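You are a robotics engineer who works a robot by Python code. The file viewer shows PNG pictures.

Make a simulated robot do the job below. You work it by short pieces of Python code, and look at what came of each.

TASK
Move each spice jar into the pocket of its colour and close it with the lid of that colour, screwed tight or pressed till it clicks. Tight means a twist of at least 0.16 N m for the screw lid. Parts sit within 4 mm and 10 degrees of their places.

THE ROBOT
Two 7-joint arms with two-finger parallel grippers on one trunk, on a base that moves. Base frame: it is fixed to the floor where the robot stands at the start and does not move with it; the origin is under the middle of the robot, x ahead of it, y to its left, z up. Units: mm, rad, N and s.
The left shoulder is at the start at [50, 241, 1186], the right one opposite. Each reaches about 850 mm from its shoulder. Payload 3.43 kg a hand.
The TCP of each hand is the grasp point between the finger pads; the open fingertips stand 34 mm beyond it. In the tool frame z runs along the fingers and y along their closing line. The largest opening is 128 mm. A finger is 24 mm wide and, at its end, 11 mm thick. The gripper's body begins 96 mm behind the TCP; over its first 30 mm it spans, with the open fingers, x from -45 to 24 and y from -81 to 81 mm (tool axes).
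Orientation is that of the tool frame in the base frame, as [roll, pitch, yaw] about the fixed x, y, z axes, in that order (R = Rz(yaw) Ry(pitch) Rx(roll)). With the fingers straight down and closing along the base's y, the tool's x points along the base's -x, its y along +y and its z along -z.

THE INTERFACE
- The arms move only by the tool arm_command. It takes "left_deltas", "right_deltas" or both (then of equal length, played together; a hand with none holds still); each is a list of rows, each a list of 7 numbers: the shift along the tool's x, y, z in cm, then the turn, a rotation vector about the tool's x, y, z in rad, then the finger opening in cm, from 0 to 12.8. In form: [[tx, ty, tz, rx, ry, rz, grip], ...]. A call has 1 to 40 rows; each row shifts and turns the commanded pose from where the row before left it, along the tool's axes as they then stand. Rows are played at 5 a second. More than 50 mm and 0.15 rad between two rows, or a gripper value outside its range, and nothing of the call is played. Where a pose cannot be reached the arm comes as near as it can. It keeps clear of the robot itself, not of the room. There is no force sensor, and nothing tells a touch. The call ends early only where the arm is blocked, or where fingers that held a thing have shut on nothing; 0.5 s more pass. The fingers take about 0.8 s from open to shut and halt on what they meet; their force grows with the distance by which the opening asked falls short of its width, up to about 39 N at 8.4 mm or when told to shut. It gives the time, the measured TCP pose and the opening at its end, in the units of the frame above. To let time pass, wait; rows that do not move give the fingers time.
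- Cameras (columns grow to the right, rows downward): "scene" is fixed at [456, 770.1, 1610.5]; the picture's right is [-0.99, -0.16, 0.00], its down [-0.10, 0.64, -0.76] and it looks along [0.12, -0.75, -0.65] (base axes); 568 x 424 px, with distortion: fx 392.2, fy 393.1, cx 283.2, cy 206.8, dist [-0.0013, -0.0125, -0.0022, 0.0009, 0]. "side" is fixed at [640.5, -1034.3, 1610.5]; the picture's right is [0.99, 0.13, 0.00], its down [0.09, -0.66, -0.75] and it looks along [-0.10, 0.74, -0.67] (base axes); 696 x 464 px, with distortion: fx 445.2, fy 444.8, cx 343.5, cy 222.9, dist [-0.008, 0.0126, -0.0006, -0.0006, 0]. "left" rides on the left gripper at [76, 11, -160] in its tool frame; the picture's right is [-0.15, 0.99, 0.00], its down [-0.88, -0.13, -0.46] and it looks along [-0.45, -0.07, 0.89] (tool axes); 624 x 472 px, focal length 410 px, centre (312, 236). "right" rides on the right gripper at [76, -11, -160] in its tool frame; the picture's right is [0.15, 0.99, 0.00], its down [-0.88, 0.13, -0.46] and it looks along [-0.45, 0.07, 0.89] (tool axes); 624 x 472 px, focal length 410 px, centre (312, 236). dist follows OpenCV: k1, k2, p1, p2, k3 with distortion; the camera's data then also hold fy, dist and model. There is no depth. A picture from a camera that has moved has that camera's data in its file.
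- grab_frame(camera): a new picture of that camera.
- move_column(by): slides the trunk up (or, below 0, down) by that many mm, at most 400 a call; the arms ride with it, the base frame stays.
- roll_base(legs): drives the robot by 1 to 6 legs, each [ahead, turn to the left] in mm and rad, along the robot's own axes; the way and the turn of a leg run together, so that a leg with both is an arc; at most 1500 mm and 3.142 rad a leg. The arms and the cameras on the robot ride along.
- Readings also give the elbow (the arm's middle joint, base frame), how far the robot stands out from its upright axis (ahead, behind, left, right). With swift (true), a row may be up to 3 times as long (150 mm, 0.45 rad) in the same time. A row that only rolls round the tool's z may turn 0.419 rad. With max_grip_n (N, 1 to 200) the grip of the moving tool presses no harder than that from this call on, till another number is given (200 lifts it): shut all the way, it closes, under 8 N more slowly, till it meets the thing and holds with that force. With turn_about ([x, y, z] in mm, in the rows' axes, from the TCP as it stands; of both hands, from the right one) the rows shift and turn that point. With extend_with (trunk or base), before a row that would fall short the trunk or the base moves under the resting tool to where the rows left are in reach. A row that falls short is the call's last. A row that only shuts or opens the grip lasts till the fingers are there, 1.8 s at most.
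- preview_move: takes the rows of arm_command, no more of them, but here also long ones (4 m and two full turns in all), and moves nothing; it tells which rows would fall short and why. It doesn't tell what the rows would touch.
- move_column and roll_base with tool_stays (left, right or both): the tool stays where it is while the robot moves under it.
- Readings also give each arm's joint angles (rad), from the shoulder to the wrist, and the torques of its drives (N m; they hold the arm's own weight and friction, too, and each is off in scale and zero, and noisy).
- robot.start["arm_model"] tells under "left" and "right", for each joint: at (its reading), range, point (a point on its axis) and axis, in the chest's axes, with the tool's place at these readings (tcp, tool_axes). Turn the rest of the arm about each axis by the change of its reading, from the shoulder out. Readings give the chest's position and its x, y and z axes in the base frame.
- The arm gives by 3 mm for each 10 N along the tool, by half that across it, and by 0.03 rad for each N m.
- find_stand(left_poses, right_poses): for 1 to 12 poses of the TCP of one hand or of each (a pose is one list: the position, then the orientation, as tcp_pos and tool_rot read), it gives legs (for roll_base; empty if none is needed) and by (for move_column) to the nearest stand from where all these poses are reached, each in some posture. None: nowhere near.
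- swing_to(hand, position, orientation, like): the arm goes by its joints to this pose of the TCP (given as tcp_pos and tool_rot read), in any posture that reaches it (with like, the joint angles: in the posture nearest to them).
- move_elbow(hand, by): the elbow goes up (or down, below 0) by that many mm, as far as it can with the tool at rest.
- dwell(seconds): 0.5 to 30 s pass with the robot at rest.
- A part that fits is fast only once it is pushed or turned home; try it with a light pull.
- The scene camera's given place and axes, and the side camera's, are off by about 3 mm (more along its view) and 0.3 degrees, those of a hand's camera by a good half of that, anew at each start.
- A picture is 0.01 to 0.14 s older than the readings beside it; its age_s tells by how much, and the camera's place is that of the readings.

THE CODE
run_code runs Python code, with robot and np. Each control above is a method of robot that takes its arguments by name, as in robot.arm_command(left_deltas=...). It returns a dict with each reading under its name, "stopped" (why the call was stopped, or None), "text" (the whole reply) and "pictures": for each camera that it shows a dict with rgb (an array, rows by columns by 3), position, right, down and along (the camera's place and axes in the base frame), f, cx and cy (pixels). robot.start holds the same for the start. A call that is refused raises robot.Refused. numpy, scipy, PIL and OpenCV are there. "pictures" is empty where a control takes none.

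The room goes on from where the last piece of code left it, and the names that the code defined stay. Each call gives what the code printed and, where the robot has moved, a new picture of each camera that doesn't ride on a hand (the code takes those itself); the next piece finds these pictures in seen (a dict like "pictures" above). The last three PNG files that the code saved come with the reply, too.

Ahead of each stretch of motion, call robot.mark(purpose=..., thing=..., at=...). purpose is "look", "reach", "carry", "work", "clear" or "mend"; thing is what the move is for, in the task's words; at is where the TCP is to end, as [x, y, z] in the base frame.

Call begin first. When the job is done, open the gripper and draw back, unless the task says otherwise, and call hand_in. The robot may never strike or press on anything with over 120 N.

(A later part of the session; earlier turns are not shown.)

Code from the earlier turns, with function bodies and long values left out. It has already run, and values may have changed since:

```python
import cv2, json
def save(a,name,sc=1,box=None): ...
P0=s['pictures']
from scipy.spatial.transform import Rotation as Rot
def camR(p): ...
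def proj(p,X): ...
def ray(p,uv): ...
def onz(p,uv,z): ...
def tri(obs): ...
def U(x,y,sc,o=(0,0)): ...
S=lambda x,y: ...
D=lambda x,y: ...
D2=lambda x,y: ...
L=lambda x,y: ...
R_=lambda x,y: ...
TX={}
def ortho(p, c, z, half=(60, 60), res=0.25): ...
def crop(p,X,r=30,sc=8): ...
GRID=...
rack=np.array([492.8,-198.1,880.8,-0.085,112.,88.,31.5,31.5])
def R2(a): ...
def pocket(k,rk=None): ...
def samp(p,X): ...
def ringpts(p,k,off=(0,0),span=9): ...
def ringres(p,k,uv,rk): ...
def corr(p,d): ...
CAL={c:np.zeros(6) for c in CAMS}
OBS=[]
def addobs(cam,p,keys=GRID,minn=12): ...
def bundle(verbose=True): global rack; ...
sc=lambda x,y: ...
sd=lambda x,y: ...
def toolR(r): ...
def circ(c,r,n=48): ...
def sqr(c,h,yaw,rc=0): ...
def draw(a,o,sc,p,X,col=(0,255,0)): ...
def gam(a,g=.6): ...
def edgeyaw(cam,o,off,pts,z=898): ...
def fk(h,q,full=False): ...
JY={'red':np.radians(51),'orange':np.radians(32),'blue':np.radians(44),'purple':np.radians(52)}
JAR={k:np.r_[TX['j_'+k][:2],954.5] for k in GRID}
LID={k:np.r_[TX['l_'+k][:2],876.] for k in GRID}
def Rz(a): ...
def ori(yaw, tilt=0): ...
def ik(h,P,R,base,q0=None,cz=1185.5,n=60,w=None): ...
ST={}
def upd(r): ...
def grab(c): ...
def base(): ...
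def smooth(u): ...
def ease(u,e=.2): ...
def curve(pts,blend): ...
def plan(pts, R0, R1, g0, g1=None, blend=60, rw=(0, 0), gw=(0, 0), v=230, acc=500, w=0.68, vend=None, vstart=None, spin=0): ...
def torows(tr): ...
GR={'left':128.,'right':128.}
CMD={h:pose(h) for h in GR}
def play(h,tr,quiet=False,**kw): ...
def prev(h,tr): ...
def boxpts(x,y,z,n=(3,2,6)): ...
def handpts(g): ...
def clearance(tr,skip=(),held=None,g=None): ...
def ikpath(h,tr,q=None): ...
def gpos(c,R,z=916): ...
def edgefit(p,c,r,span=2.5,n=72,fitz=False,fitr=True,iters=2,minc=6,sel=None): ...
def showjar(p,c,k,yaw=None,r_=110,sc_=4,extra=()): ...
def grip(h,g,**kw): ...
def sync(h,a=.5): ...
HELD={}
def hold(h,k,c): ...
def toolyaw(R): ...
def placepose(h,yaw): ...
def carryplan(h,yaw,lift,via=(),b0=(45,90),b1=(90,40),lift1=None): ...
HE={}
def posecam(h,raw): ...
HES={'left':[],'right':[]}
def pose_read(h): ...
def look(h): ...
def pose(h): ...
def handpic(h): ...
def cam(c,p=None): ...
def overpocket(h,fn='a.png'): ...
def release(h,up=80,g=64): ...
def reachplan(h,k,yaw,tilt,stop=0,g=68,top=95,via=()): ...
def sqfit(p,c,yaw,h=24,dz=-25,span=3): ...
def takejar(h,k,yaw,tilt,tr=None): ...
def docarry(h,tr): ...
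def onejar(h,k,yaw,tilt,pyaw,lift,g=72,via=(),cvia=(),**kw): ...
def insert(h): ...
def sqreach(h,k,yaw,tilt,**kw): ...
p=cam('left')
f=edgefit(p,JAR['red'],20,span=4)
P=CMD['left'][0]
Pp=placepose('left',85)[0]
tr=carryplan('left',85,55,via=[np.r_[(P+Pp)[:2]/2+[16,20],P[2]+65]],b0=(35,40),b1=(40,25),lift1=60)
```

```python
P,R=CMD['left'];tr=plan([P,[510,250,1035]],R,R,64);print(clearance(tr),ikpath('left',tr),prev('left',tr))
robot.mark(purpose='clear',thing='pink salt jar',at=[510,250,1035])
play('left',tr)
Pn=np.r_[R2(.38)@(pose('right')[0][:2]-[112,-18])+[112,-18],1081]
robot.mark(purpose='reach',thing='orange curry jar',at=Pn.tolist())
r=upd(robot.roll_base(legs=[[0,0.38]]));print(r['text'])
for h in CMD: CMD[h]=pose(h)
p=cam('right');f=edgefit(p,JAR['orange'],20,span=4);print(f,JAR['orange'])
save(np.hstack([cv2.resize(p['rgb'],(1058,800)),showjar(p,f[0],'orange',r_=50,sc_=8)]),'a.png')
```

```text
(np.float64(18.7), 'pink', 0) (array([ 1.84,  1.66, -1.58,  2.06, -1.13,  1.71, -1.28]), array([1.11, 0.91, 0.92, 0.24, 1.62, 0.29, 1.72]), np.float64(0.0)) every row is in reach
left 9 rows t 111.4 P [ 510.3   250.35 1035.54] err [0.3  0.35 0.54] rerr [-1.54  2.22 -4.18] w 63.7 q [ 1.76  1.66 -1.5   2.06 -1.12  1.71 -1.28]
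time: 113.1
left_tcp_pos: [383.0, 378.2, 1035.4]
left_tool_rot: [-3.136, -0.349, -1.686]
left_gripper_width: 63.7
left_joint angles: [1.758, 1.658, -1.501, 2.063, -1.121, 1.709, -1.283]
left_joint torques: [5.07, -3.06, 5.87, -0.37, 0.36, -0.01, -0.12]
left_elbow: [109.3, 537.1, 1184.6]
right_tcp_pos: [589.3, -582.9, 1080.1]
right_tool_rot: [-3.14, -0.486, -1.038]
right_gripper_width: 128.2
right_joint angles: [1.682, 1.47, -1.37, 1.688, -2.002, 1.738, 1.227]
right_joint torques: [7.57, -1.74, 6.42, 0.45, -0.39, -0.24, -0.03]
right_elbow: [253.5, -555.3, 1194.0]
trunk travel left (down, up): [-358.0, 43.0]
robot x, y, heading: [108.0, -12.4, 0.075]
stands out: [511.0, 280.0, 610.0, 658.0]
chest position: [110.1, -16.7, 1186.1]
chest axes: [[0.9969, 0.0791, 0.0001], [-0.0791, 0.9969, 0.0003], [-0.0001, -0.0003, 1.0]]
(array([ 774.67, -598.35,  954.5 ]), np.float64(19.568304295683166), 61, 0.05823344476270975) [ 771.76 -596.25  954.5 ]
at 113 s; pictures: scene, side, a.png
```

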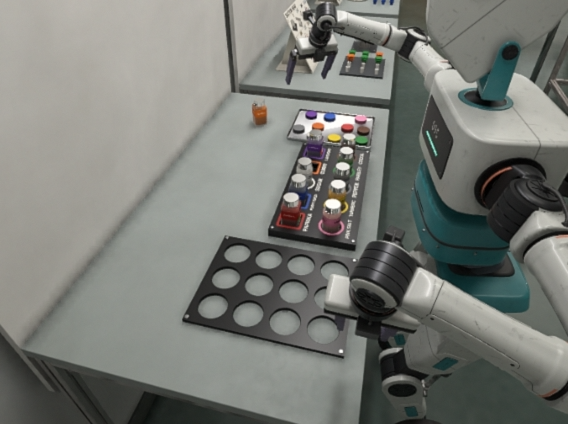

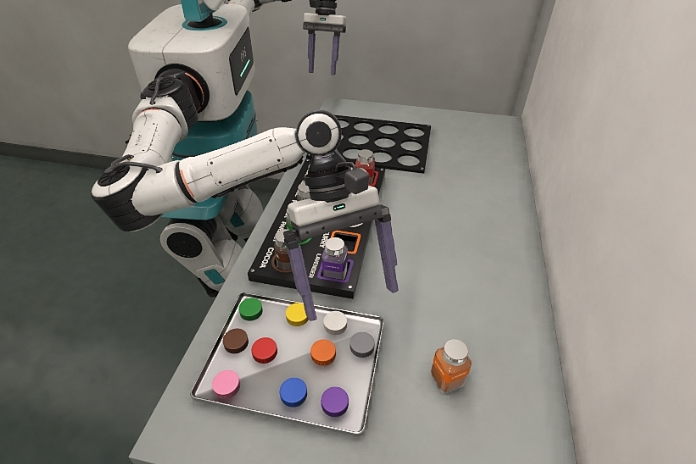

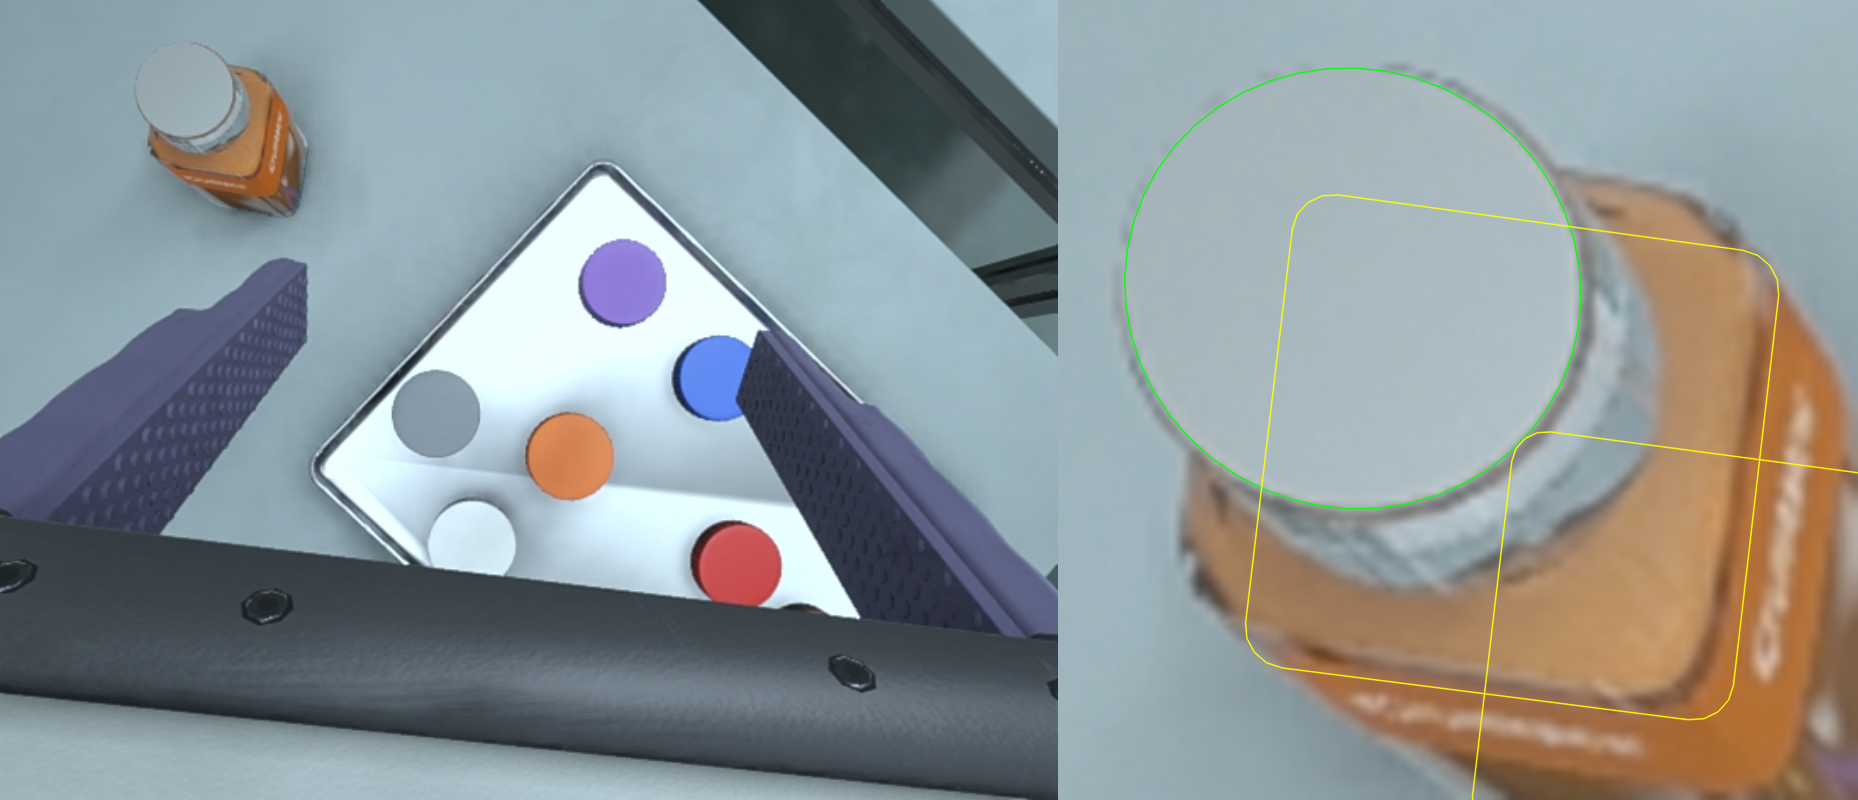

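```python
PT=p
for k in('purple','grey','orange','white','red','blue'):
    print(k,edgefit(p,LID[k],23,span=3),LID[k])
JAR['orange'][:2]=[773.8,-597.6];JY['orange']=np.radians(31.5)
P,R=CMD['right'];Rg=ori(121.5,-28);G=gpos(JAR['orange'],Rg,917)
tr=plan([P,G+[0,0,125],G],R,Rg,128,74,blend=[(130,60)],gw=(0,70))
print(clearance(tr),ikpath('right',tr),prev('right',tr))
assert 'every row' in prev('right',tr)
robot.mark(purpose='reach',thing='orange curry jar',at=G.tolist())
play('right',tr+[(G,Rg,0.)],max_grip_n=25)
h='right';k='orange';p=cam(h);f=edgefit(p,JAR[k],20,span=4);print('top',f[0]-JAR[k],np.round(f[1:],2))
print(sqfit(p,f[0],JY[k]),toolyaw(pose(h)[1]));JY[k]=np.radians(toolyaw(pose(h)[1]))
hold(h,k,f[0]);print('in hand',HELD[h]['top']);sync(h,.5);save(p['rgb'],'b.png')
tr=carryplan('right',175,100,b0=(80,110),b1=(80,30),lift1=135)
```

```text
purple (array([ 578.12, -671.59,  876.  ]), np.float64(24.272176861745237), 43, 0.2597461877354874) [ 576.31 -672.75  876.  ]
grey (array([ 613.31, -553.02,  876.  ]), np.float64(23.537739399637175), 72, 0.03200481705168556) [ 611.51 -552.93  876.  ]
orange (array([ 542.52, -579.54,  876.  ]), np.float64(24.07634437331038), 68, 0.13049288508909918) [ 540.34 -579.41  876.  ]
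white (array([ 554.74, -509.84,  876.  ]), np.float64(23.345313552897675), 52, 0.10494343095042424) [ 553.27 -510.4   876.  ]
red (array([ 430.18, -589.83,  876.  ]), np.float64(23.2647848862693), 50, 0.10589786856206018) [ 429.45 -589.61  876.  ]
blue (array([ 502.54, -665.25,  876.  ]), np.float64(23.534234672857462), 41, 0.22551566532112588) [ 502.11 -665.46  876.  ]
(np.float64(13.0), 'orange', 8) (array([ 1.47,  0.83, -1.56,  0.67, -1.98,  1.21,  1.03]), array([1.24, 1.11, 1.01, 0.64, 0.83, 0.27, 1.78]), np.float64(0.0)) every row is in reach
right 10 rows t 116.6 P [ 769.59 -591.7   930.79] err [-0.53 -0.11  0.54] rerr [-3.5  -0.37  3.56] w 48.1 q [ 1.41  0.84 -1.39  0.7  -2.1   1.25  1.02]
top [-0.56 -0.71  0.  ] [19.96 72.    0.02]
(array([ 773.17, -598.43]), np.float64(30.96465807335182), np.float64(24.18459927712897), np.float64(0.1833745174380521)) -238.29628314368995
in hand [ 17.85   0.4  -17.34]
plan 15 (np.float64(23.3), 'white', 13) (array([1.24, 1.2 , 0.95, 0.07, 0.76, 0.38, 1.71]), np.float64(0.0)) every row is in reach
at 117 s; pictures: scene, side, b.png
```

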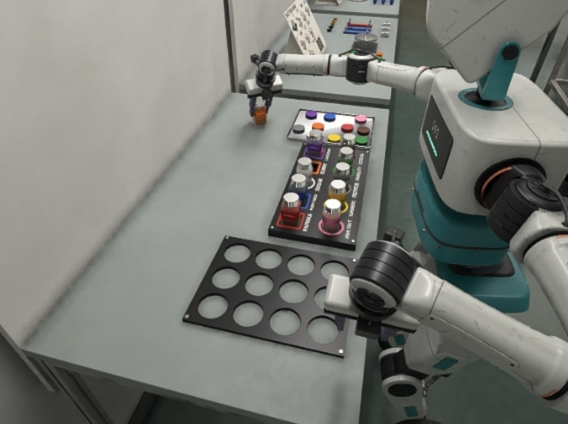

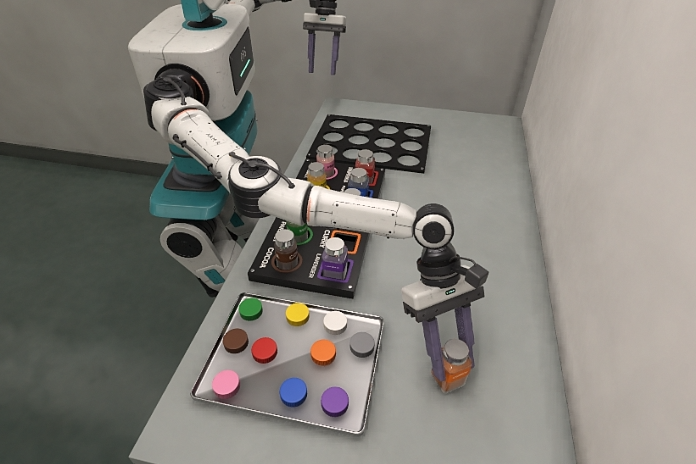

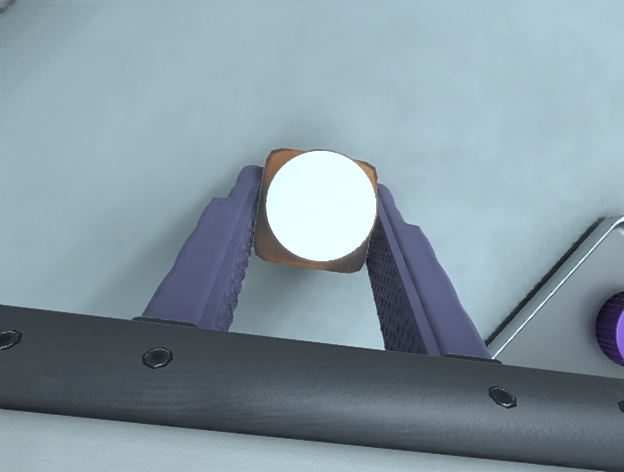

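```python
assert docarry('right',tr)
release('right');print(sqfit(cam('right'),JAR['orange'],JY['orange']))
print(ST['text'])
bundle()
for h in HES:
    print(h,np.mean([a for a,b in HES[h]],0),np.std([a for a,b in HES[h]],0),1000*Rot.from_matrix([HE[h][1].T@b for a,b in HES[h]]).as_rotvec().mean(0),1000*Rot.from_matrix([HE[h][1].T@b for a,b in HES[h]]).as_rotvec().std(0))
save(cam('right')['rgb'],'b.png',1.5)
```

```text
right 14 rows t 119.8 P [ 535.08 -289.87  961.81] err [-0.06  0.56  0.02] rerr [ 4.1   2.07 -3.26] w 47.8 q [ 1.4   1.37 -1.46  2.44 -2.1   1.4   1.28]
jar in hand moved [0.04 0.02 0.  ] [19.96 72.    0.01]
rack seen at [0.54 1.05] {'white': 13}
bottom - pocket [-0.43  0.33  8.32]
right 4 rows t 121.1 P [ 536.82 -288.43  935.93] err [1.47 2.17 1.15] rerr [ 1.27  0.94 -3.89] w 47.8 q [ 1.33  1.36 -1.5   2.43 -2.2   1.35  1.31]
top [ 544.38 -289.48  959.63] vs pocket [ 1.76  1.97 76.44] slip [0.05 0.02 0.  ] [19.95 72.    0.02]
right 5 rows t 123.0 P [ 536.02 -289.88 1014.76] err [ 0.66  0.72 -0.02] rerr [ 2.95  0.11 -4.33] w 63.8 q [ 1.49  1.36 -1.33  2.43 -1.92  1.52  1.23]
left at [ 1.64  1.77 75.32] [19.9  72.    0.06]
(array([ 545.25, -289.21]), np.float64(-5.236322249445172), np.float64(24.893465826627576), np.float64(0.19077673308807874))
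time: 123.0
left_tcp_pos: [382.8, 378.7, 1035.2]
left_tool_rot: [-3.136, -0.351, -1.686]
left_gripper_width: 63.7
left_joint angles: [1.766, 1.658, -1.508, 2.063, -1.121, 1.71, -1.283]
left_joint torques: [5.5, -2.81, 5.96, -0.22, 0.41, -0.17, -0.19]
left_elbow: [109.3, 537.1, 1184.6]
right_tcp_pos: [535.3, -289.4, 1014.5]
right_tool_rot: [-3.141, -0.49, -0.092]
right_gripper_width: 63.8
right_joint angles: [1.494, 1.363, -1.33, 2.433, -1.916, 1.524, 1.227]
right_joint torques: [6.83, -0.59, 4.9, -0.27, -0.6, -0.07, 0.07]
right_elbow: [285.3, -546.8, 1182.4]
right joints allow a turn about the tool's z of: [1.745, -4.189]
trunk travel left (down, up): [-358.0, 43.0]
robot x, y, heading: [108.0, -12.4, 0.076]
stands out: [434.0, 280.0, 610.0, 603.0]
chest position: [110.2, -16.4, 1186.1]
chest axes: [[0.9968, 0.0795, 0.0], [-0.0795, 0.9968, 0.0], [0.0, 0.0, 1.0]]
rack [ 494.77 -198.82  883.61   -0.09  112.01   87.98   31.51   31.54] yaw -0.0857910670118238 sd [0.15 0.15 0.39 0.   0.02 0.02 0.02 0.02]
scene [-1.21 -0.74 -0.62  1.2  -1.52  0.25] sd [1.5  1.44 1.88 1.27 1.3  1.56]
side [-0.42  0.32 -0.95  1.46  1.55  0.9 ] sd [1.27 1.19 1.27 1.06 1.14 1.11]
left [-1.04  0.2  -2.51 -3.68 -1.52 -0.64] sd [0.22 0.24 0.38 0.81 0.68 0.62]
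right [-0.17 -1.63  5.43  0.1   0.16 -3.29] sd [0.28 0.29 0.37 1.12 1.03 0.85]
left [-0.36  0.41 -0.04 -1.75 -1.49 -0.76] 0.06735181358904219
left [ 0.06  0.19  0.1  -1.07  0.52 -0.22] 0.03509654116600884
left [-0.15  0.04  0.02 -0.17 -0.5  -0.16] 0.07720177141884872
left [-0.1  -0.05  0.04  0.17 -0.28 -0.02] 0.12303503672294452
right [ 0.27 -0.03  0.09  0.1   1.19  0.14] 0.10020745731561505
right [ 0.19  0.29  0.08 -1.35  1.09 -0.71] 0.2380817830076364
left [  75.43   10.62 -159.69] [0.88 0.82 0.97] [-0.41 -1.25 -0.48] [1.54 1.55 1.1 ]
right [  76.08  -10.95 -159.72] [0.98 0.64 0.35] [ 1.11 -2.28  0.59] [2.29 0.59 1.73]
at 123 s; pictures: scene, side, a.png, b.png
```

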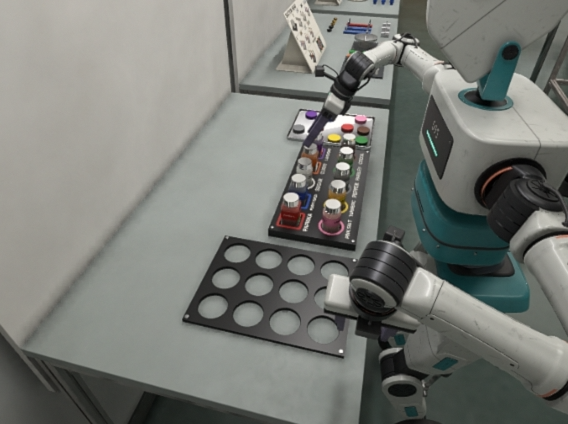

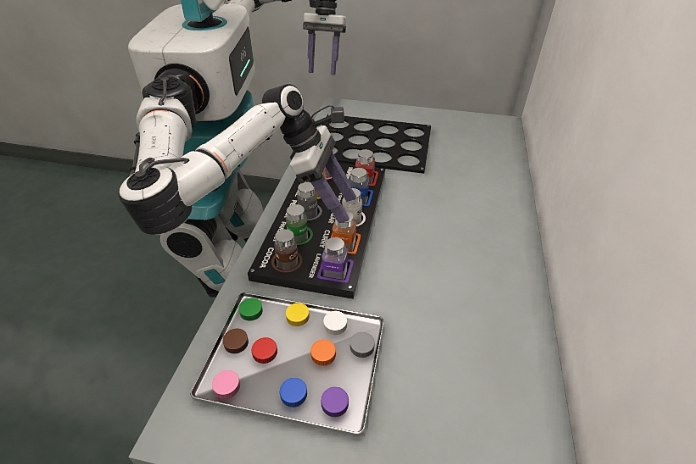

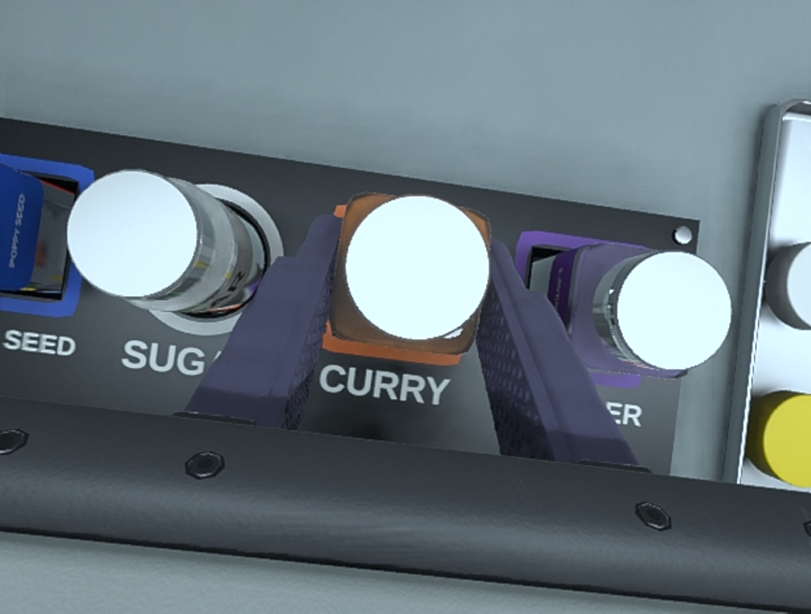

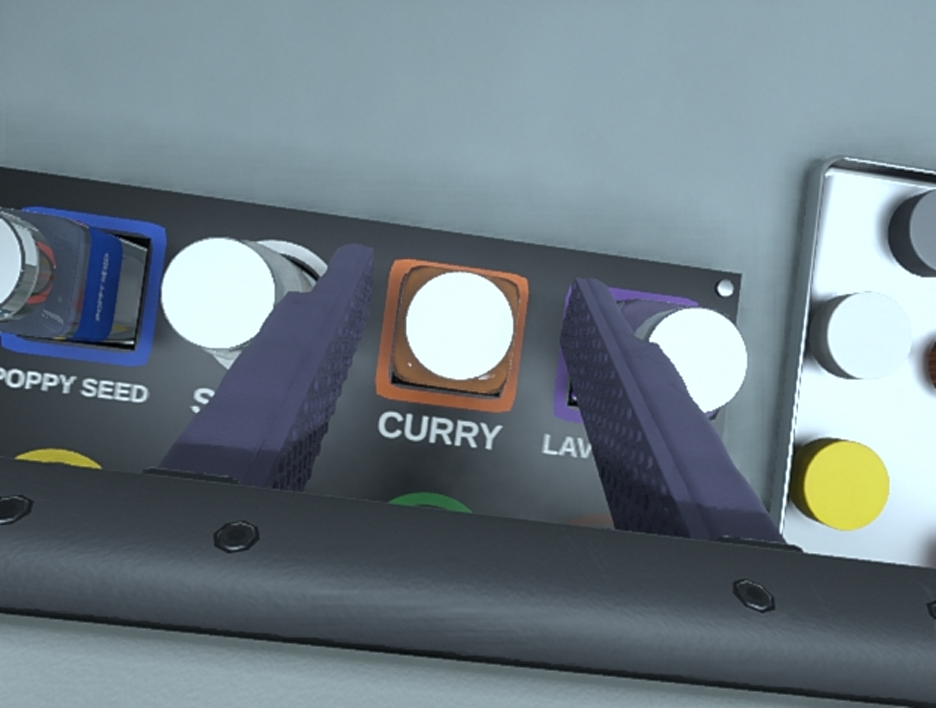

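```python
VW={'side':corr(P0['side'],CAL['side']),'scene':corr(P0['scene'],CAL['scene']),'r0':corr(P0['right'],CAL['right']+OBS[3]['d']),'r1':corr(OBS[5]['p'],CAL['right']+OBS[5]['d']),'pt':PT,'r2':cam('right')}
for i,o in enumerate(OBS):
    if o['cam']=='left' and o['p']['position'][1]<-380: VW['l%d'%i]=corr(o['p'],CAL['left']+o['d'])
print(list(VW))
for k in('green','yellow','white','red','grey','purple'):
    obs=[]
    for v,p in VW.items():
        if v=='scene':continue
        u=proj(p,LID[k])
        if not(25<u[0]<p['rgb'].shape[1]-25 and 25<u[1]<(440 if v=='side' else 300)): continue
        f=edgefit(p,LID[k],23.3,span=2.5)
        if f[2]>42: obs.append((p,proj(p,f[0])));print('  ',k,v,f[0],np.round(f[1:],2))
    if len(obs)>1: print(k,tri(obs))
row=[]
for v,k in(('side','blue'),('r0','red'),('r0','green')):
    p=VW[v];f=edgefit(p,LID[k]+[0,0,1],23.3,span=2.5);r_,sc_=(20,15) if v=='side' else (43,7)
    a,o=crop(p,LID[k]-[0,0,6],r_,sc_);a=gam(a,.7)[:600,:600].copy();b=a.copy()
    draw(a,o,sc_,p,circ(f[0],23.3));draw(a,o,sc_,p,circ(f[0]-[0,0,15],24),(255,255,0));row.append(np.vstack([b,a]))
save(np.hstack(row),'a.png')
# tray rim corners
print(tri([(VW['side'],U(250,94,4,(180,270))),(VW['r0'],U(296,251,2)),(VW['r1'],U(1238-874,217,1.4))]))
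print(tri([(VW['side'],U(811,190,4,(180,270))),(VW['pt'],U(313,467,1058/624)),(VW['r2'],U(827,160,1.5))]))
save(np.hstack([ortho(VW[v],(400,-520),868,(80,70),0.25) for v in ['r0','r1','side']]),'b.png')
```

```text
['side', 'scene', 'r0', 'r1', 'pt', 'r2']
   green r0 [ 377.59 -501.15  876.  ] [23.44 65.    0.12]
   green r1 [ 377.63 -500.72  876.  ] [23.41 65.    0.11]
green (array([ 376.79, -500.09,  878.29]), [[-0.0, 0.0], [-0.0, -0.0]])
   yellow side [ 474.73 -499.23  876.  ] [23.3  51.    0.19]
   yellow r1 [ 475.98 -501.16  876.  ] [23.61 72.    0.07]
yellow (array([ 475.04, -500.61,  877.75]), [[-0.1, 0.0], [0.1, 0.1]])
   white side [ 553.84 -509.45  876.  ] [23.42 58.    0.2 ]
   white r2 [ 554.06 -510.8   876.  ] [23.46 65.    0.1 ]
white (array([ 553.97, -510.11,  876.92]), [[0.0, 0.0], [0.0, 0.0]])
   red side [ 429.99 -589.14  876.  ] [23.46 54.    0.22]
   red r1 [ 430.79 -591.01  876.  ] [23.35 48.    0.16]
red (array([ 430.25, -590.16,  877.46]), [[-0.1, 0.0], [0.1, 0.1]])
   grey side [ 612.35 -552.48  876.  ] [23.52 49.    0.19]
   grey pt [ 613.32 -553.02  876.  ] [23.54 72.    0.05]
grey (array([ 612.83, -553.13,  877.11]), [[0.2, -0.0], [0.4, 0.2]])
   purple side [ 576.85 -671.98  876.  ] [23.4  55.    0.18]
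   purple pt [ 577.77 -672.87  876.  ] [23.4  53.    0.23]
purple (array([ 577.39, -672.57,  877.21]), [[0.3, 0.0], [0.4, 0.3]])
(array([ 346.45, -462.7 ,  869.18]), [[-0.7, 0.2], [1.3, 2.3], [-0.7, -0.6]])
(array([ 647.32, -488.21,  871.22]), [[-0.1, 0.6], [-1.3, 1.3], [1.0, -0.2]])
at 123 s; pictures: a.png, b.png
```

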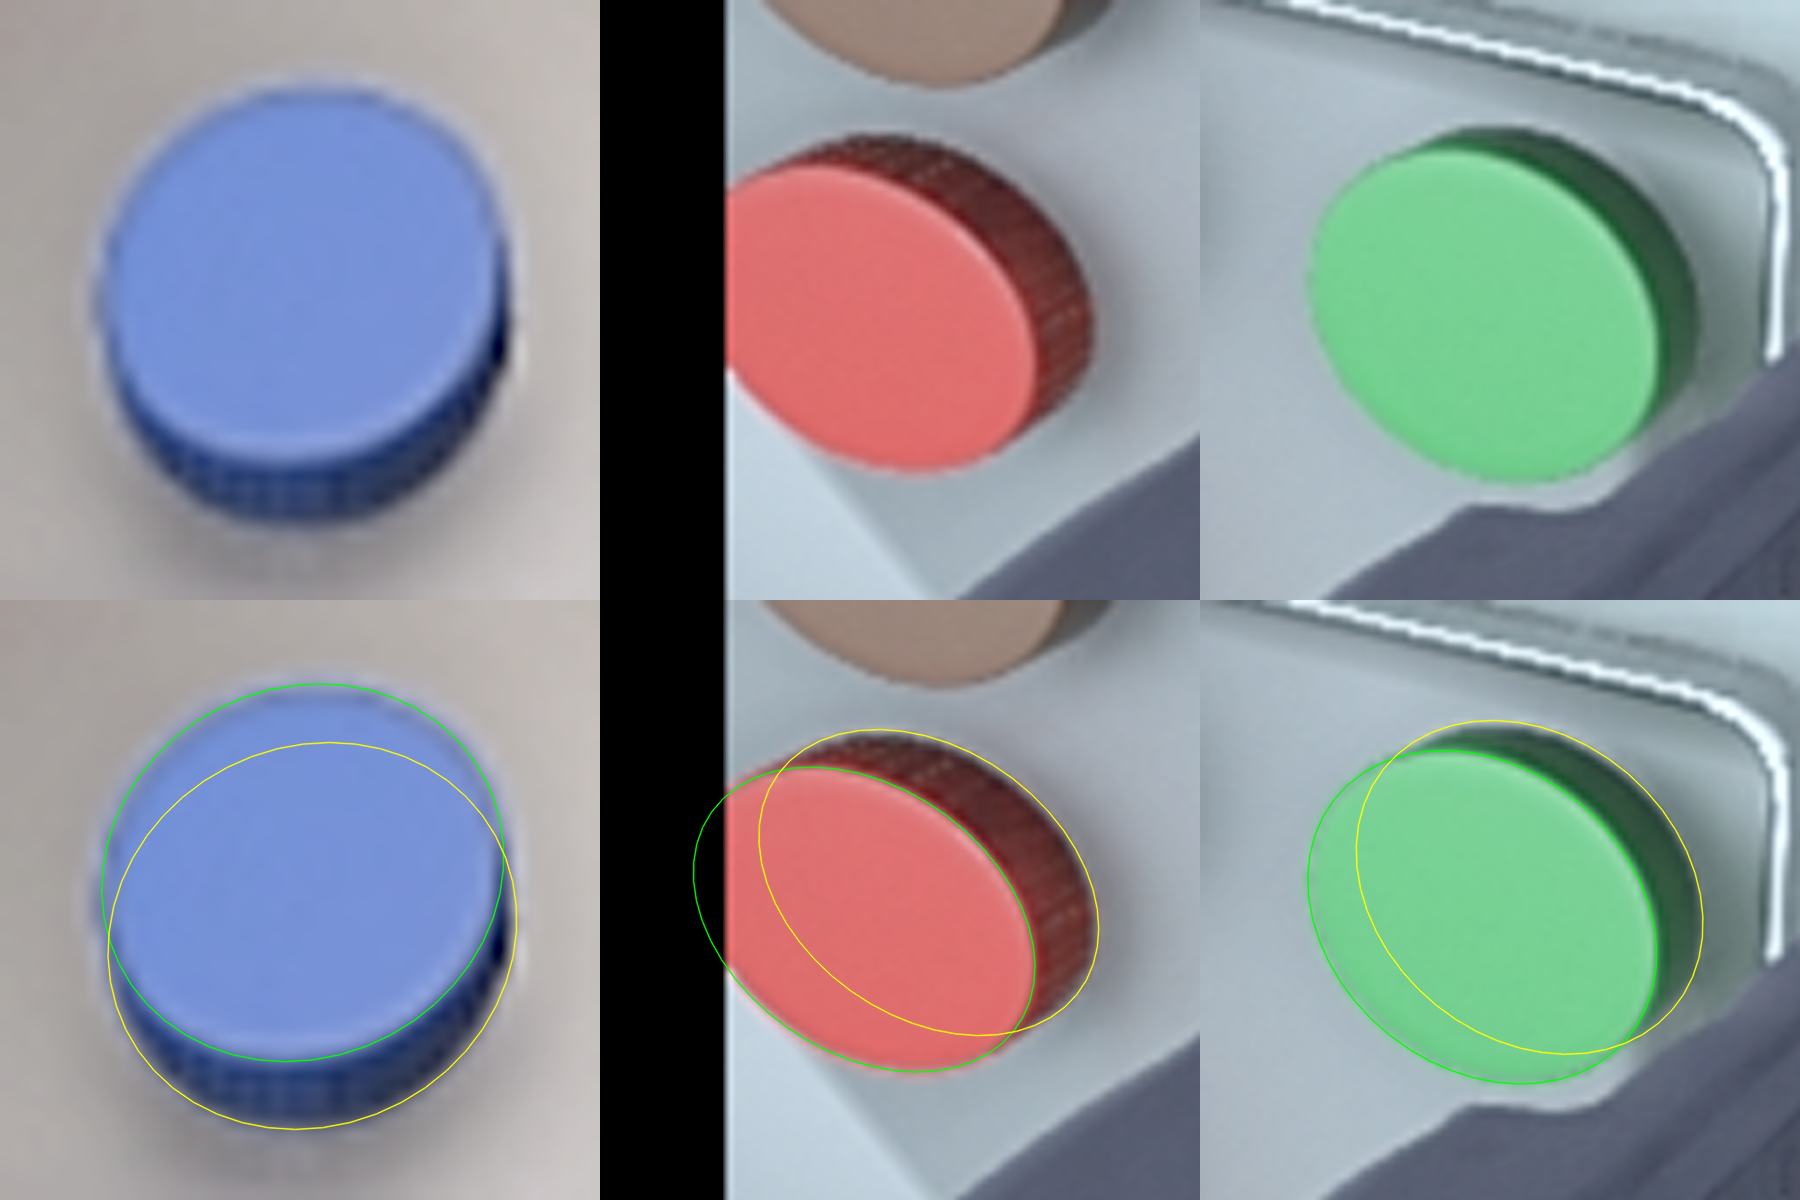

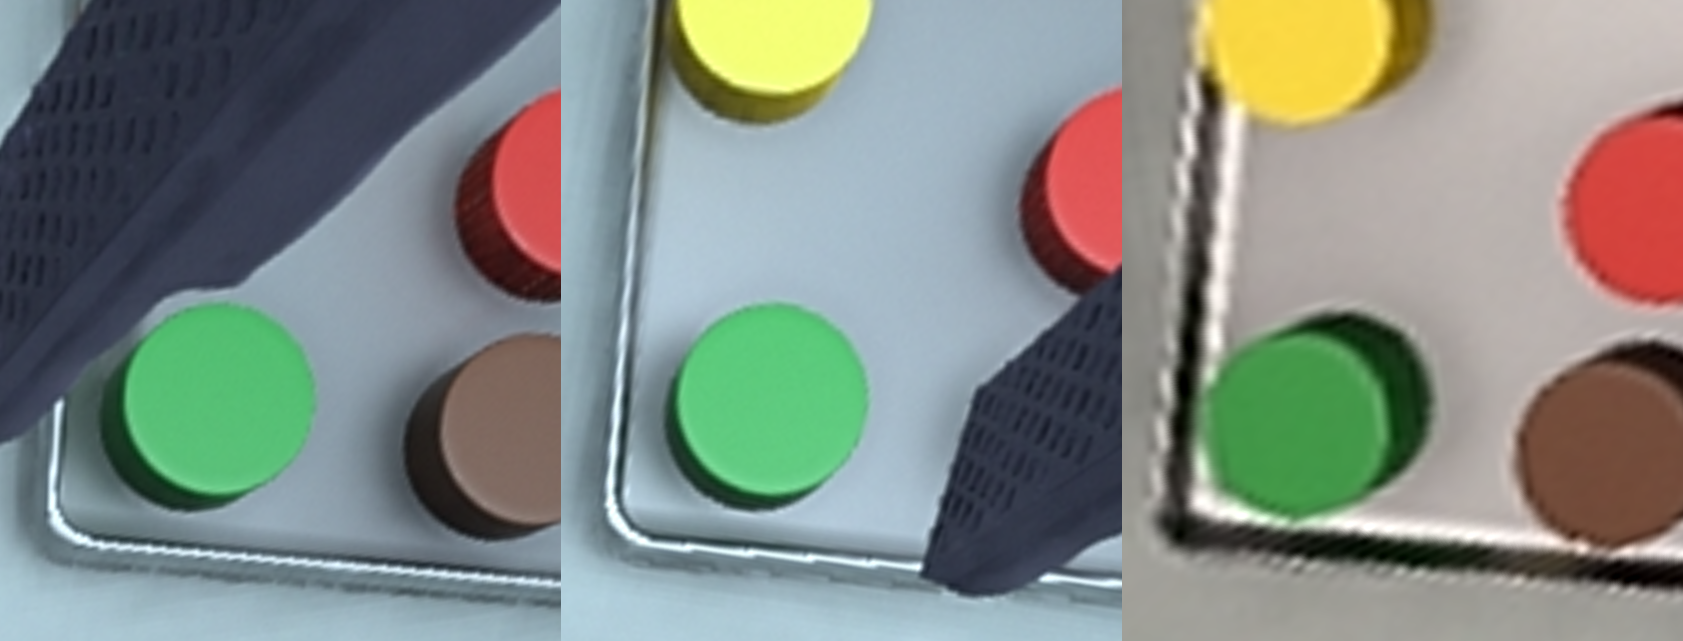

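```python
ZL=877.5
for k in GRID: LID[k]=np.r_[TX['l_'+k][:2]+[.8,0.1],ZL]
LID['orange'][0]+=.4
tc=np.array([344.0,-462.5]) # rim centre-line corner
TRAY=dict(c=tc,yaw=rack[3])
X=onz(VW['side'],np.array([U(x,y,4,(180,270)) for x,y in[(400,120),(700,170),(200,178),(90,410),(803,280),(755,560),(150,535),(600,635)]]),869)
uvT=(X[:,:2]-tc)@R2(rack[3]);print(uvT)
TB=(uvT[2:4,0].mean()+1.5,uvT[4:6,0].mean()-1.5,uvT[6:8,1].mean()+1.5,uvT[0:2,1].mean()-1.5);print(TB)
def lidclear(k,yaw,g,left):
    Q=np.vstack([boxpts((-12,12),(sg*g/2,sg*(g/2+11)),(34,34),(7,3,1)) for sg in(-1,1)])
    W=(Q@ori(yaw).T)[:,:2]+LID[k][:2];u=(W-tc)@R2(rack[3])
    d=min((u[:,0]-TB[0]).min(),(TB[1]-u[:,0]).min(),(u[:,1]-TB[2]).min(),(TB[3]-u[:,1]).min())
    for j in left:
        if j!=k: d=min(d,np.linalg.norm(W-LID[j][:2],axis=1).min()-23.5)
    return d
ORDER=['white','orange','yellow','purple','grey','blue','pink','red','brown','green']
print('      ',np.arange(180,360,10))
for i,k in enumerate(ORDER): print(k.ljust(6),np.array([lidclear(k,y,58,ORDER[i:]) for y in range(180,360,10)]).round().astype(int))
```

```text
[[  87.03    1.5 ]
 [ 247.02    3.75]
 [  -0.47  -55.94]
 [   2.44 -187.57]
 [ 308.58  -49.68]
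 [ 310.11 -191.38]
 [  53.88 -236.48]
 [ 253.17 -236.33]]
(np.float64(2.4854757302051294), np.float64(307.8470249660867), np.float64(-234.9046113603133), np.float64(1.1255996451833128))
       [180 190 200 210 220 230 240 250 260 270 280 290 300 310 320 330 340 350]
white  [-10 -11 -11  -9  -6  -2   3   7   8  12   9   3  -2  -6  -9 -11 -11 -10]
orange [30 32 36 35 35 30 24 17 13 11 11 12 11 10 13 17 23 29]
yellow [-13 -13 -13 -11  -8  -4   0   6  13  13   6   1  -4  -8 -11 -13 -13 -13]
purple [ 5  4  4  6  9 13 10  9 11 11  9 10 13  9  6  4  4  5]
grey   [17 11  5  0 -4 -7 -9 -9 -8 -8 -9 -9 -7 -4  0  5 11 17]
blue   [ 6  5  5  7 10 14 19 24 31 31 25 19 14 10  7  5  5  6]
pink   [-5 -6 -6 -4 -1  3  8 10 10 10 10  8  3 -1 -4 -6 -6 -5]
red    [27 22 17 10  4 -1 -4 -2 -2 -3 -3  1  6 13 19 24 30 33]
brown  [13 11  5  0 -4 -7 -8 -9 -8 -8 -9 -8 -7 -4  0  5 11 13]
green  [-5 -6 -5 -4 -3 -6 -7 -8 -7 -7 -8 -7 -6 -3 -4 -5 -6 -5]
at 123 s; pictures: none, as the robot has not moved
```

```python
h='right';ZP=959.3
for k in JAR: JAR[k][2]=ZP
JAR['white'][:2]=pocket('white')[:2]+[1,-.5]
p=cam('right')
for k in('white','orange','purple'): print(k,edgefit(p,JAR[k],20),JAR[k],pocket(k))
YAW=175.
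def lidreachplan(k,yaw,stop=0,g=59,top=80):
    P,R=CMD[h];Rg=ori(yaw);G=np.r_[LID[k][:2],ZL+22+stop]
    # keep high until past the rack's end
    yv=-425;pts=[P];bl=[]
    if P[1]>yv+25:
        a=(yv-P[1])/(G[1]-P[1]);pts.append(np.r_[(P+a*(G-P))[:2],max(P[2],1015)+22]);bl.append(80)
    pts+=[np.r_[G[:2],1012 if G[1]>-540 else 995],G];bl.append((70,70))
    tr=plan(pts,R,Rg,GR[h],g,blend=bl,rw=(0,max(0,40-stop)),gw=(0,max(0,70-stop)),spin=yaw-YAW,vend=(20,80))
    print('plan',len(tr),clearance(tr),ikpath(h,tr)[1:],prev(h,tr))
    robot.mark(purpose='reach',thing=k+' lid',at=[*map(float,G[:2]),ZL+22])
    return tr
tr=lidreachplan('white',266,stop=22)
assert clearance(tr)[0]>12 and 'every row' in prev(h,tr)
play(h,tr,max_grip_n=200);YAW=266.
p=cam(h);f=edgefit(p,LID['white'],23.4);print(f,LID['white'])
for k in('orange','grey','yellow'): print(k,edgefit(p,LID[k],23.4),LID[k])
save(p['rgb'],'a.png',2)
```

```text
white (array([ 551.63, -202.33,  959.3 ]), np.float64(19.885771496918426), 68, 0.08359539637560864) [ 551.56 -204.12  959.3 ] [ 550.56 -203.62  883.61]
orange (array([ 544.05, -289.78,  959.3 ]), np.float64(19.828927417584325), 72, 0.0848378563911858) [ 544.26 -289.68  959.3 ] [ 543.03 -291.28  883.61]
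purple (array([ 535.08, -379.83,  959.3 ]), np.float64(19.86415781104327), 51, 0.09181622721131077) [ 534.87 -379.97  959.3 ] [ 535.49 -378.94  883.61]
plan 17 (np.float64(18.6), 'orange', 0) (array([1.42, 0.97, 1.06, 0.08, 0.94, 0.31, 1.71]), np.float64(0.0)) every row is in reach
right 16 rows t 126.6 P [ 554.25 -508.7   920.31] err [ 0.18  1.6  -1.19] rerr [5.69 2.77 0.  ] w 60.7 q [ 1.38  1.46 -1.46  1.59 -1.59  1.5  -1.29]
(array([ 553.31, -509.48,  877.5 ]), np.float64(23.32134184863519), 66, 0.08680936873632739) [ 554.07 -510.3   877.5 ]
orange (array([ 540.59, -579.26,  877.5 ]), np.float64(23.185400099766085), 62, 0.08248270793968082) [ 541.54 -579.31  877.5 ]
grey (array([ 613.37, -552.15,  877.5 ]), np.float64(24.662967213515063), 28, 0.34796632010388606) [ 612.31 -552.83  877.5 ]
yellow (array([ 474.52, -499.78,  877.5 ]), np.float64(23.274249235501514), 69, 0.08906577098401947) [ 474.72 -501.04  877.5 ]
at 127 s; pictures: scene, side, a.png
```

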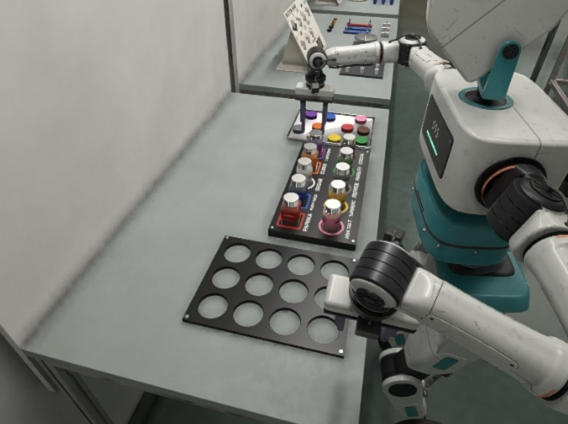

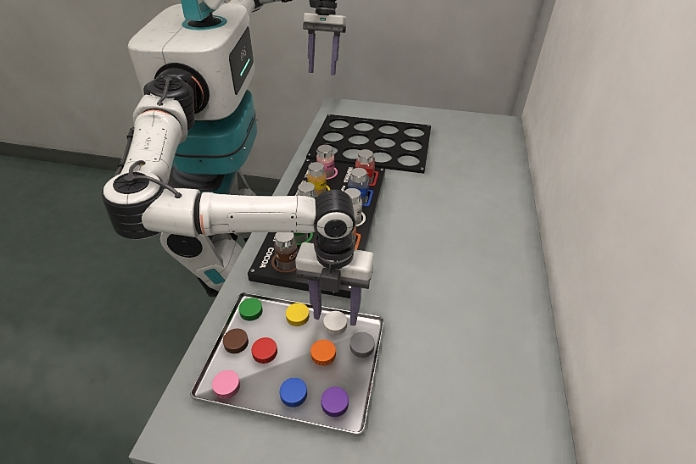

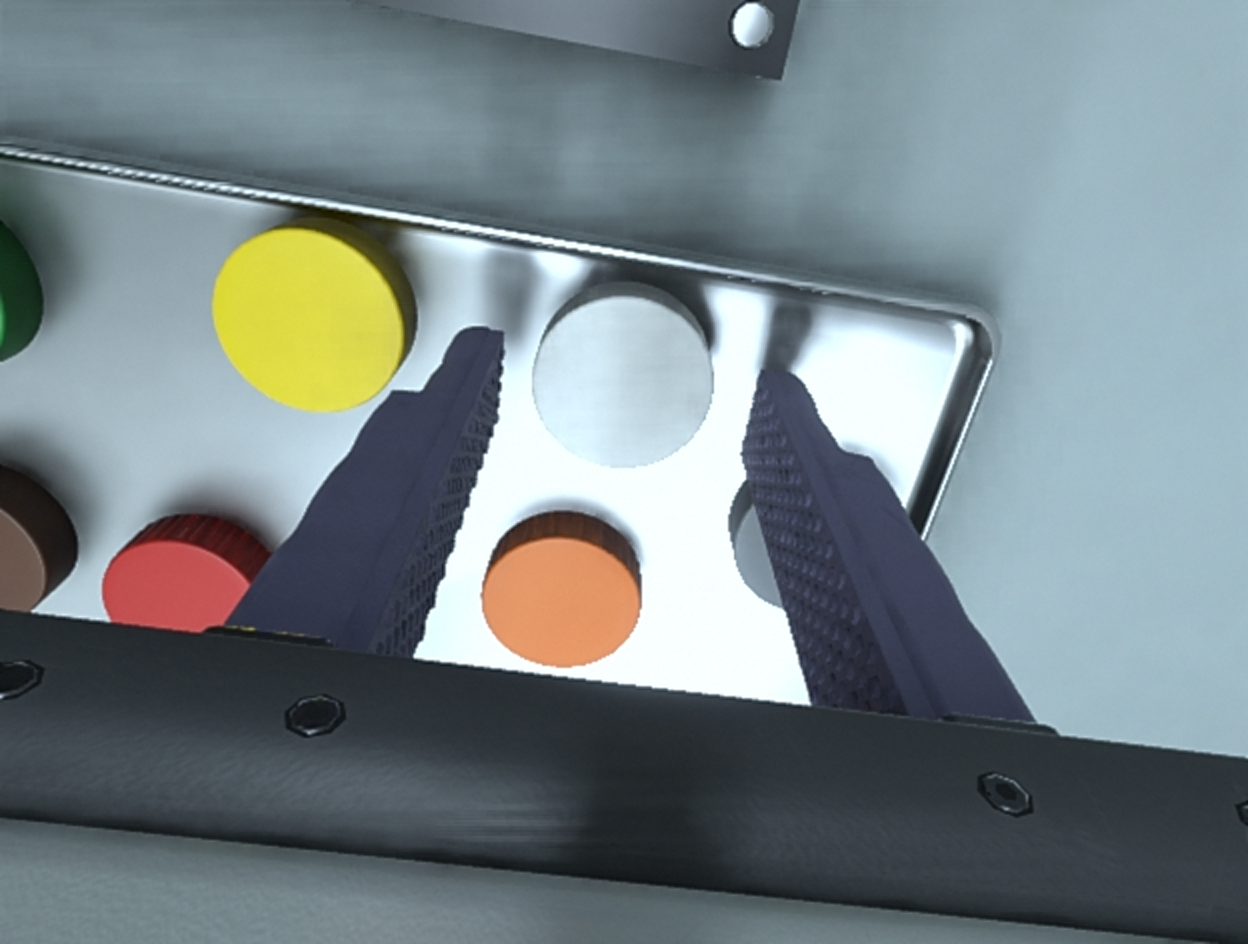

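```python
LID['white'][:2]=[553.6,-509.8];LID['orange'][:2]=[541.1,-579.4];LID['yellow'][:2]=[474.8,-500.5]
def takelid(k,yaw,tr=None,dz=0,**kw):
    global YAW
    Rg=ori(yaw);G=np.r_[LID[k][:2],ZL+22+dz]
    if tr is None:
        sync(h,.3);P,R=CMD[h];tr=plan([P,G],R,Rg,GR[h],acc=400)
    r=play(h,tr+[(G,Rg,0.)],**kw);YAW=yaw
    P,R=pose(h);p=cam(h);f=edgefit(p,np.r_[(P+22*R[:,2])[:2],ZL],23.3,span=3)
    HELD[h]=dict(k=k,top=R.T@(f[0]-P),R=R,r=f[1],pts=(circ(f[0]-[0,0,15],23.5,16)-P)@R)
    print('lid',f[0]-LID[k],np.round(f[1:],2),'in hand',HELD[h]['top']);sync(h,.3)
    save(p['rgb'],'b.png')
    return 43<ST[h+'_gripper_width']<48.5 and not r['stopped']
def lidpose(yaw,gap):
    # pose with the lid's lower edge gap mm above the jar's top
    H=HELD[h];Rp=Rz(np.radians(yaw-toolyaw(H['R'])))@H['R']
    return JAR[H['k']]+[0,0,15+gap]-Rp@H['top'],Rp
def lidcarryplan(yaw,gap=30):
    P,R=CMD[h];Pp,Rp=lidpose(yaw,gap);H=HELD[h];H['pyaw']=yaw
    zt=ZP+37+42
    tr=plan([P,np.r_[P[:2],zt-(0 if P[1]>-540 else 10)],np.r_[Pp[:2],zt+3],Pp],R,Rp,0,blend=[(115,70 if P[1]>-540 else 110),(70,40)],rw=(20,0),spin=yaw-YAW)
    print('plan',len(tr),clearance(tr,held=H['pts'],g=47),ikpath(h,tr)[1:],prev(h,tr))
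    return tr
print(takelid('white',266))
tr=lidcarryplan(266,35)
```

```text
right 4 rows t 128.8 P [ 553.38 -509.05  898.17] err [-0.22  0.75 -1.33] rerr [ 0.01  1.62 -3.19] w 45.6 q [ 1.34  1.45 -1.48  1.58 -1.6   1.44 -1.28]
lid [-0.14  0.66  0.  ] [23.27 66.    0.11] in hand [-0.09  0.12 20.67]
True
plan 13 (np.float64(33.0), 'white', 11) (array([1.04, 1.11, 0.8 , 0.6 , 1.26, 0.18, 1.72]), np.float64(0.0)) every row is in reach
at 129 s; pictures: scene, side, b.png
```

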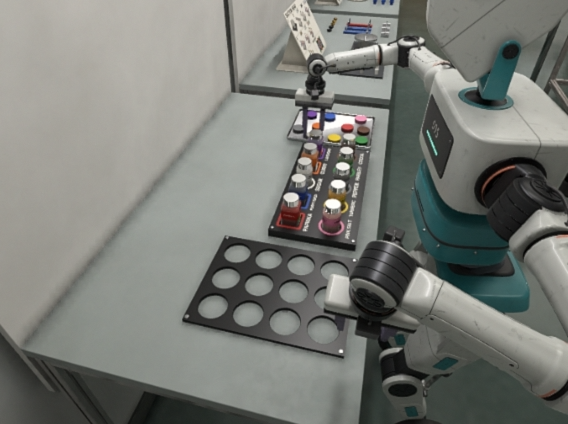

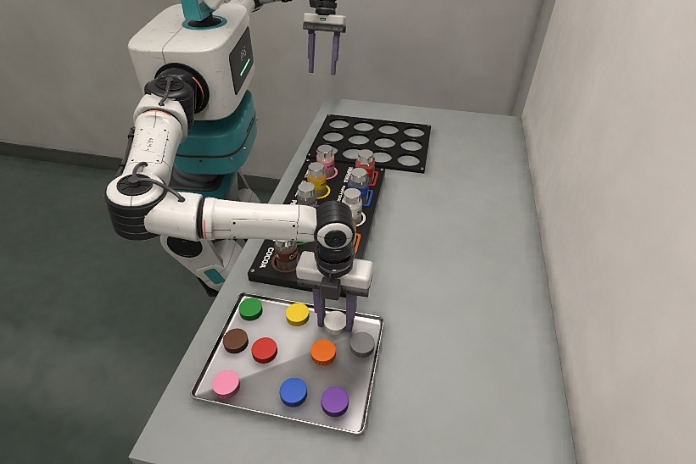

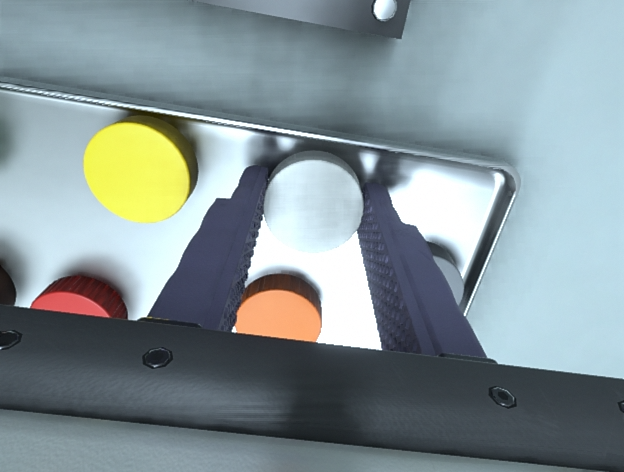

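```python
JAR['white'][:2]=[551.4,-203.2]
tr=lidcarryplan(266,35)
robot.mark(purpose='carry',thing='white lid',at=lidpose(266,-10)[0].tolist())
play(h,tr)
def lidview(fn='a.png'):
    H=HELD[h];P,R=pose(h);p=cam(h);c=P+R@H['top'];f=edgefit(p,c,H['r'],span=2)
    print('lid in hand moved',R.T@(f[0]-c),np.round(f[1:],2),'lid-jar',f[0]-JAR[H['k']],'torq',ST[h+'_joint torques'])
    a,o=crop(p,c-[0,0,20],80,5);draw(a,o,5,p,circ(JAR[H['k']],20));draw(a,o,5,p,circ(f[0],f[1]),(255,255,0))
    save(np.hstack([cv2.resize(p['rgb'],(1058,800),interpolation=cv2.INTER_CUBIC),a]),fn);return f
f=lidview()
p=cam(h);R=pose(h)[1]
print(edgefit(p,JAR['white'],19.9,span=2,fitr=False,sel=lambda N:N@R[:,0]>.45,n=144),JAR['white'])
```

```text
plan 13 (np.float64(33.0), 'white', 11) (array([1.04, 1.11, 0.8 , 0.6 , 1.26, 0.18, 1.72]), np.float64(0.0)) every row is in reach
right 12 rows t 131.6 P [ 550.61 -202.63 1030.48] err [-0.7   0.48  0.51] rerr [-0.77  0.01 -4.03] w 45.6 q [ 1.61  0.87 -1.35  1.92 -1.46  1.79 -0.36]
lid in hand moved [-0.21 -0.03  0.  ] [23.36 64.    0.1 ] lid-jar [-0.75  0.26 50.51] torq [11.41, -0.17, 6.24, -0.03, 0.02, -0.07, -0.04]
(array([ 549.23, -203.72,  959.3 ]), 19.9, 30, 0.26461528352164265) [ 551.4 -203.2  959.3]
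at 132 s; pictures: scene, side, a.png
```

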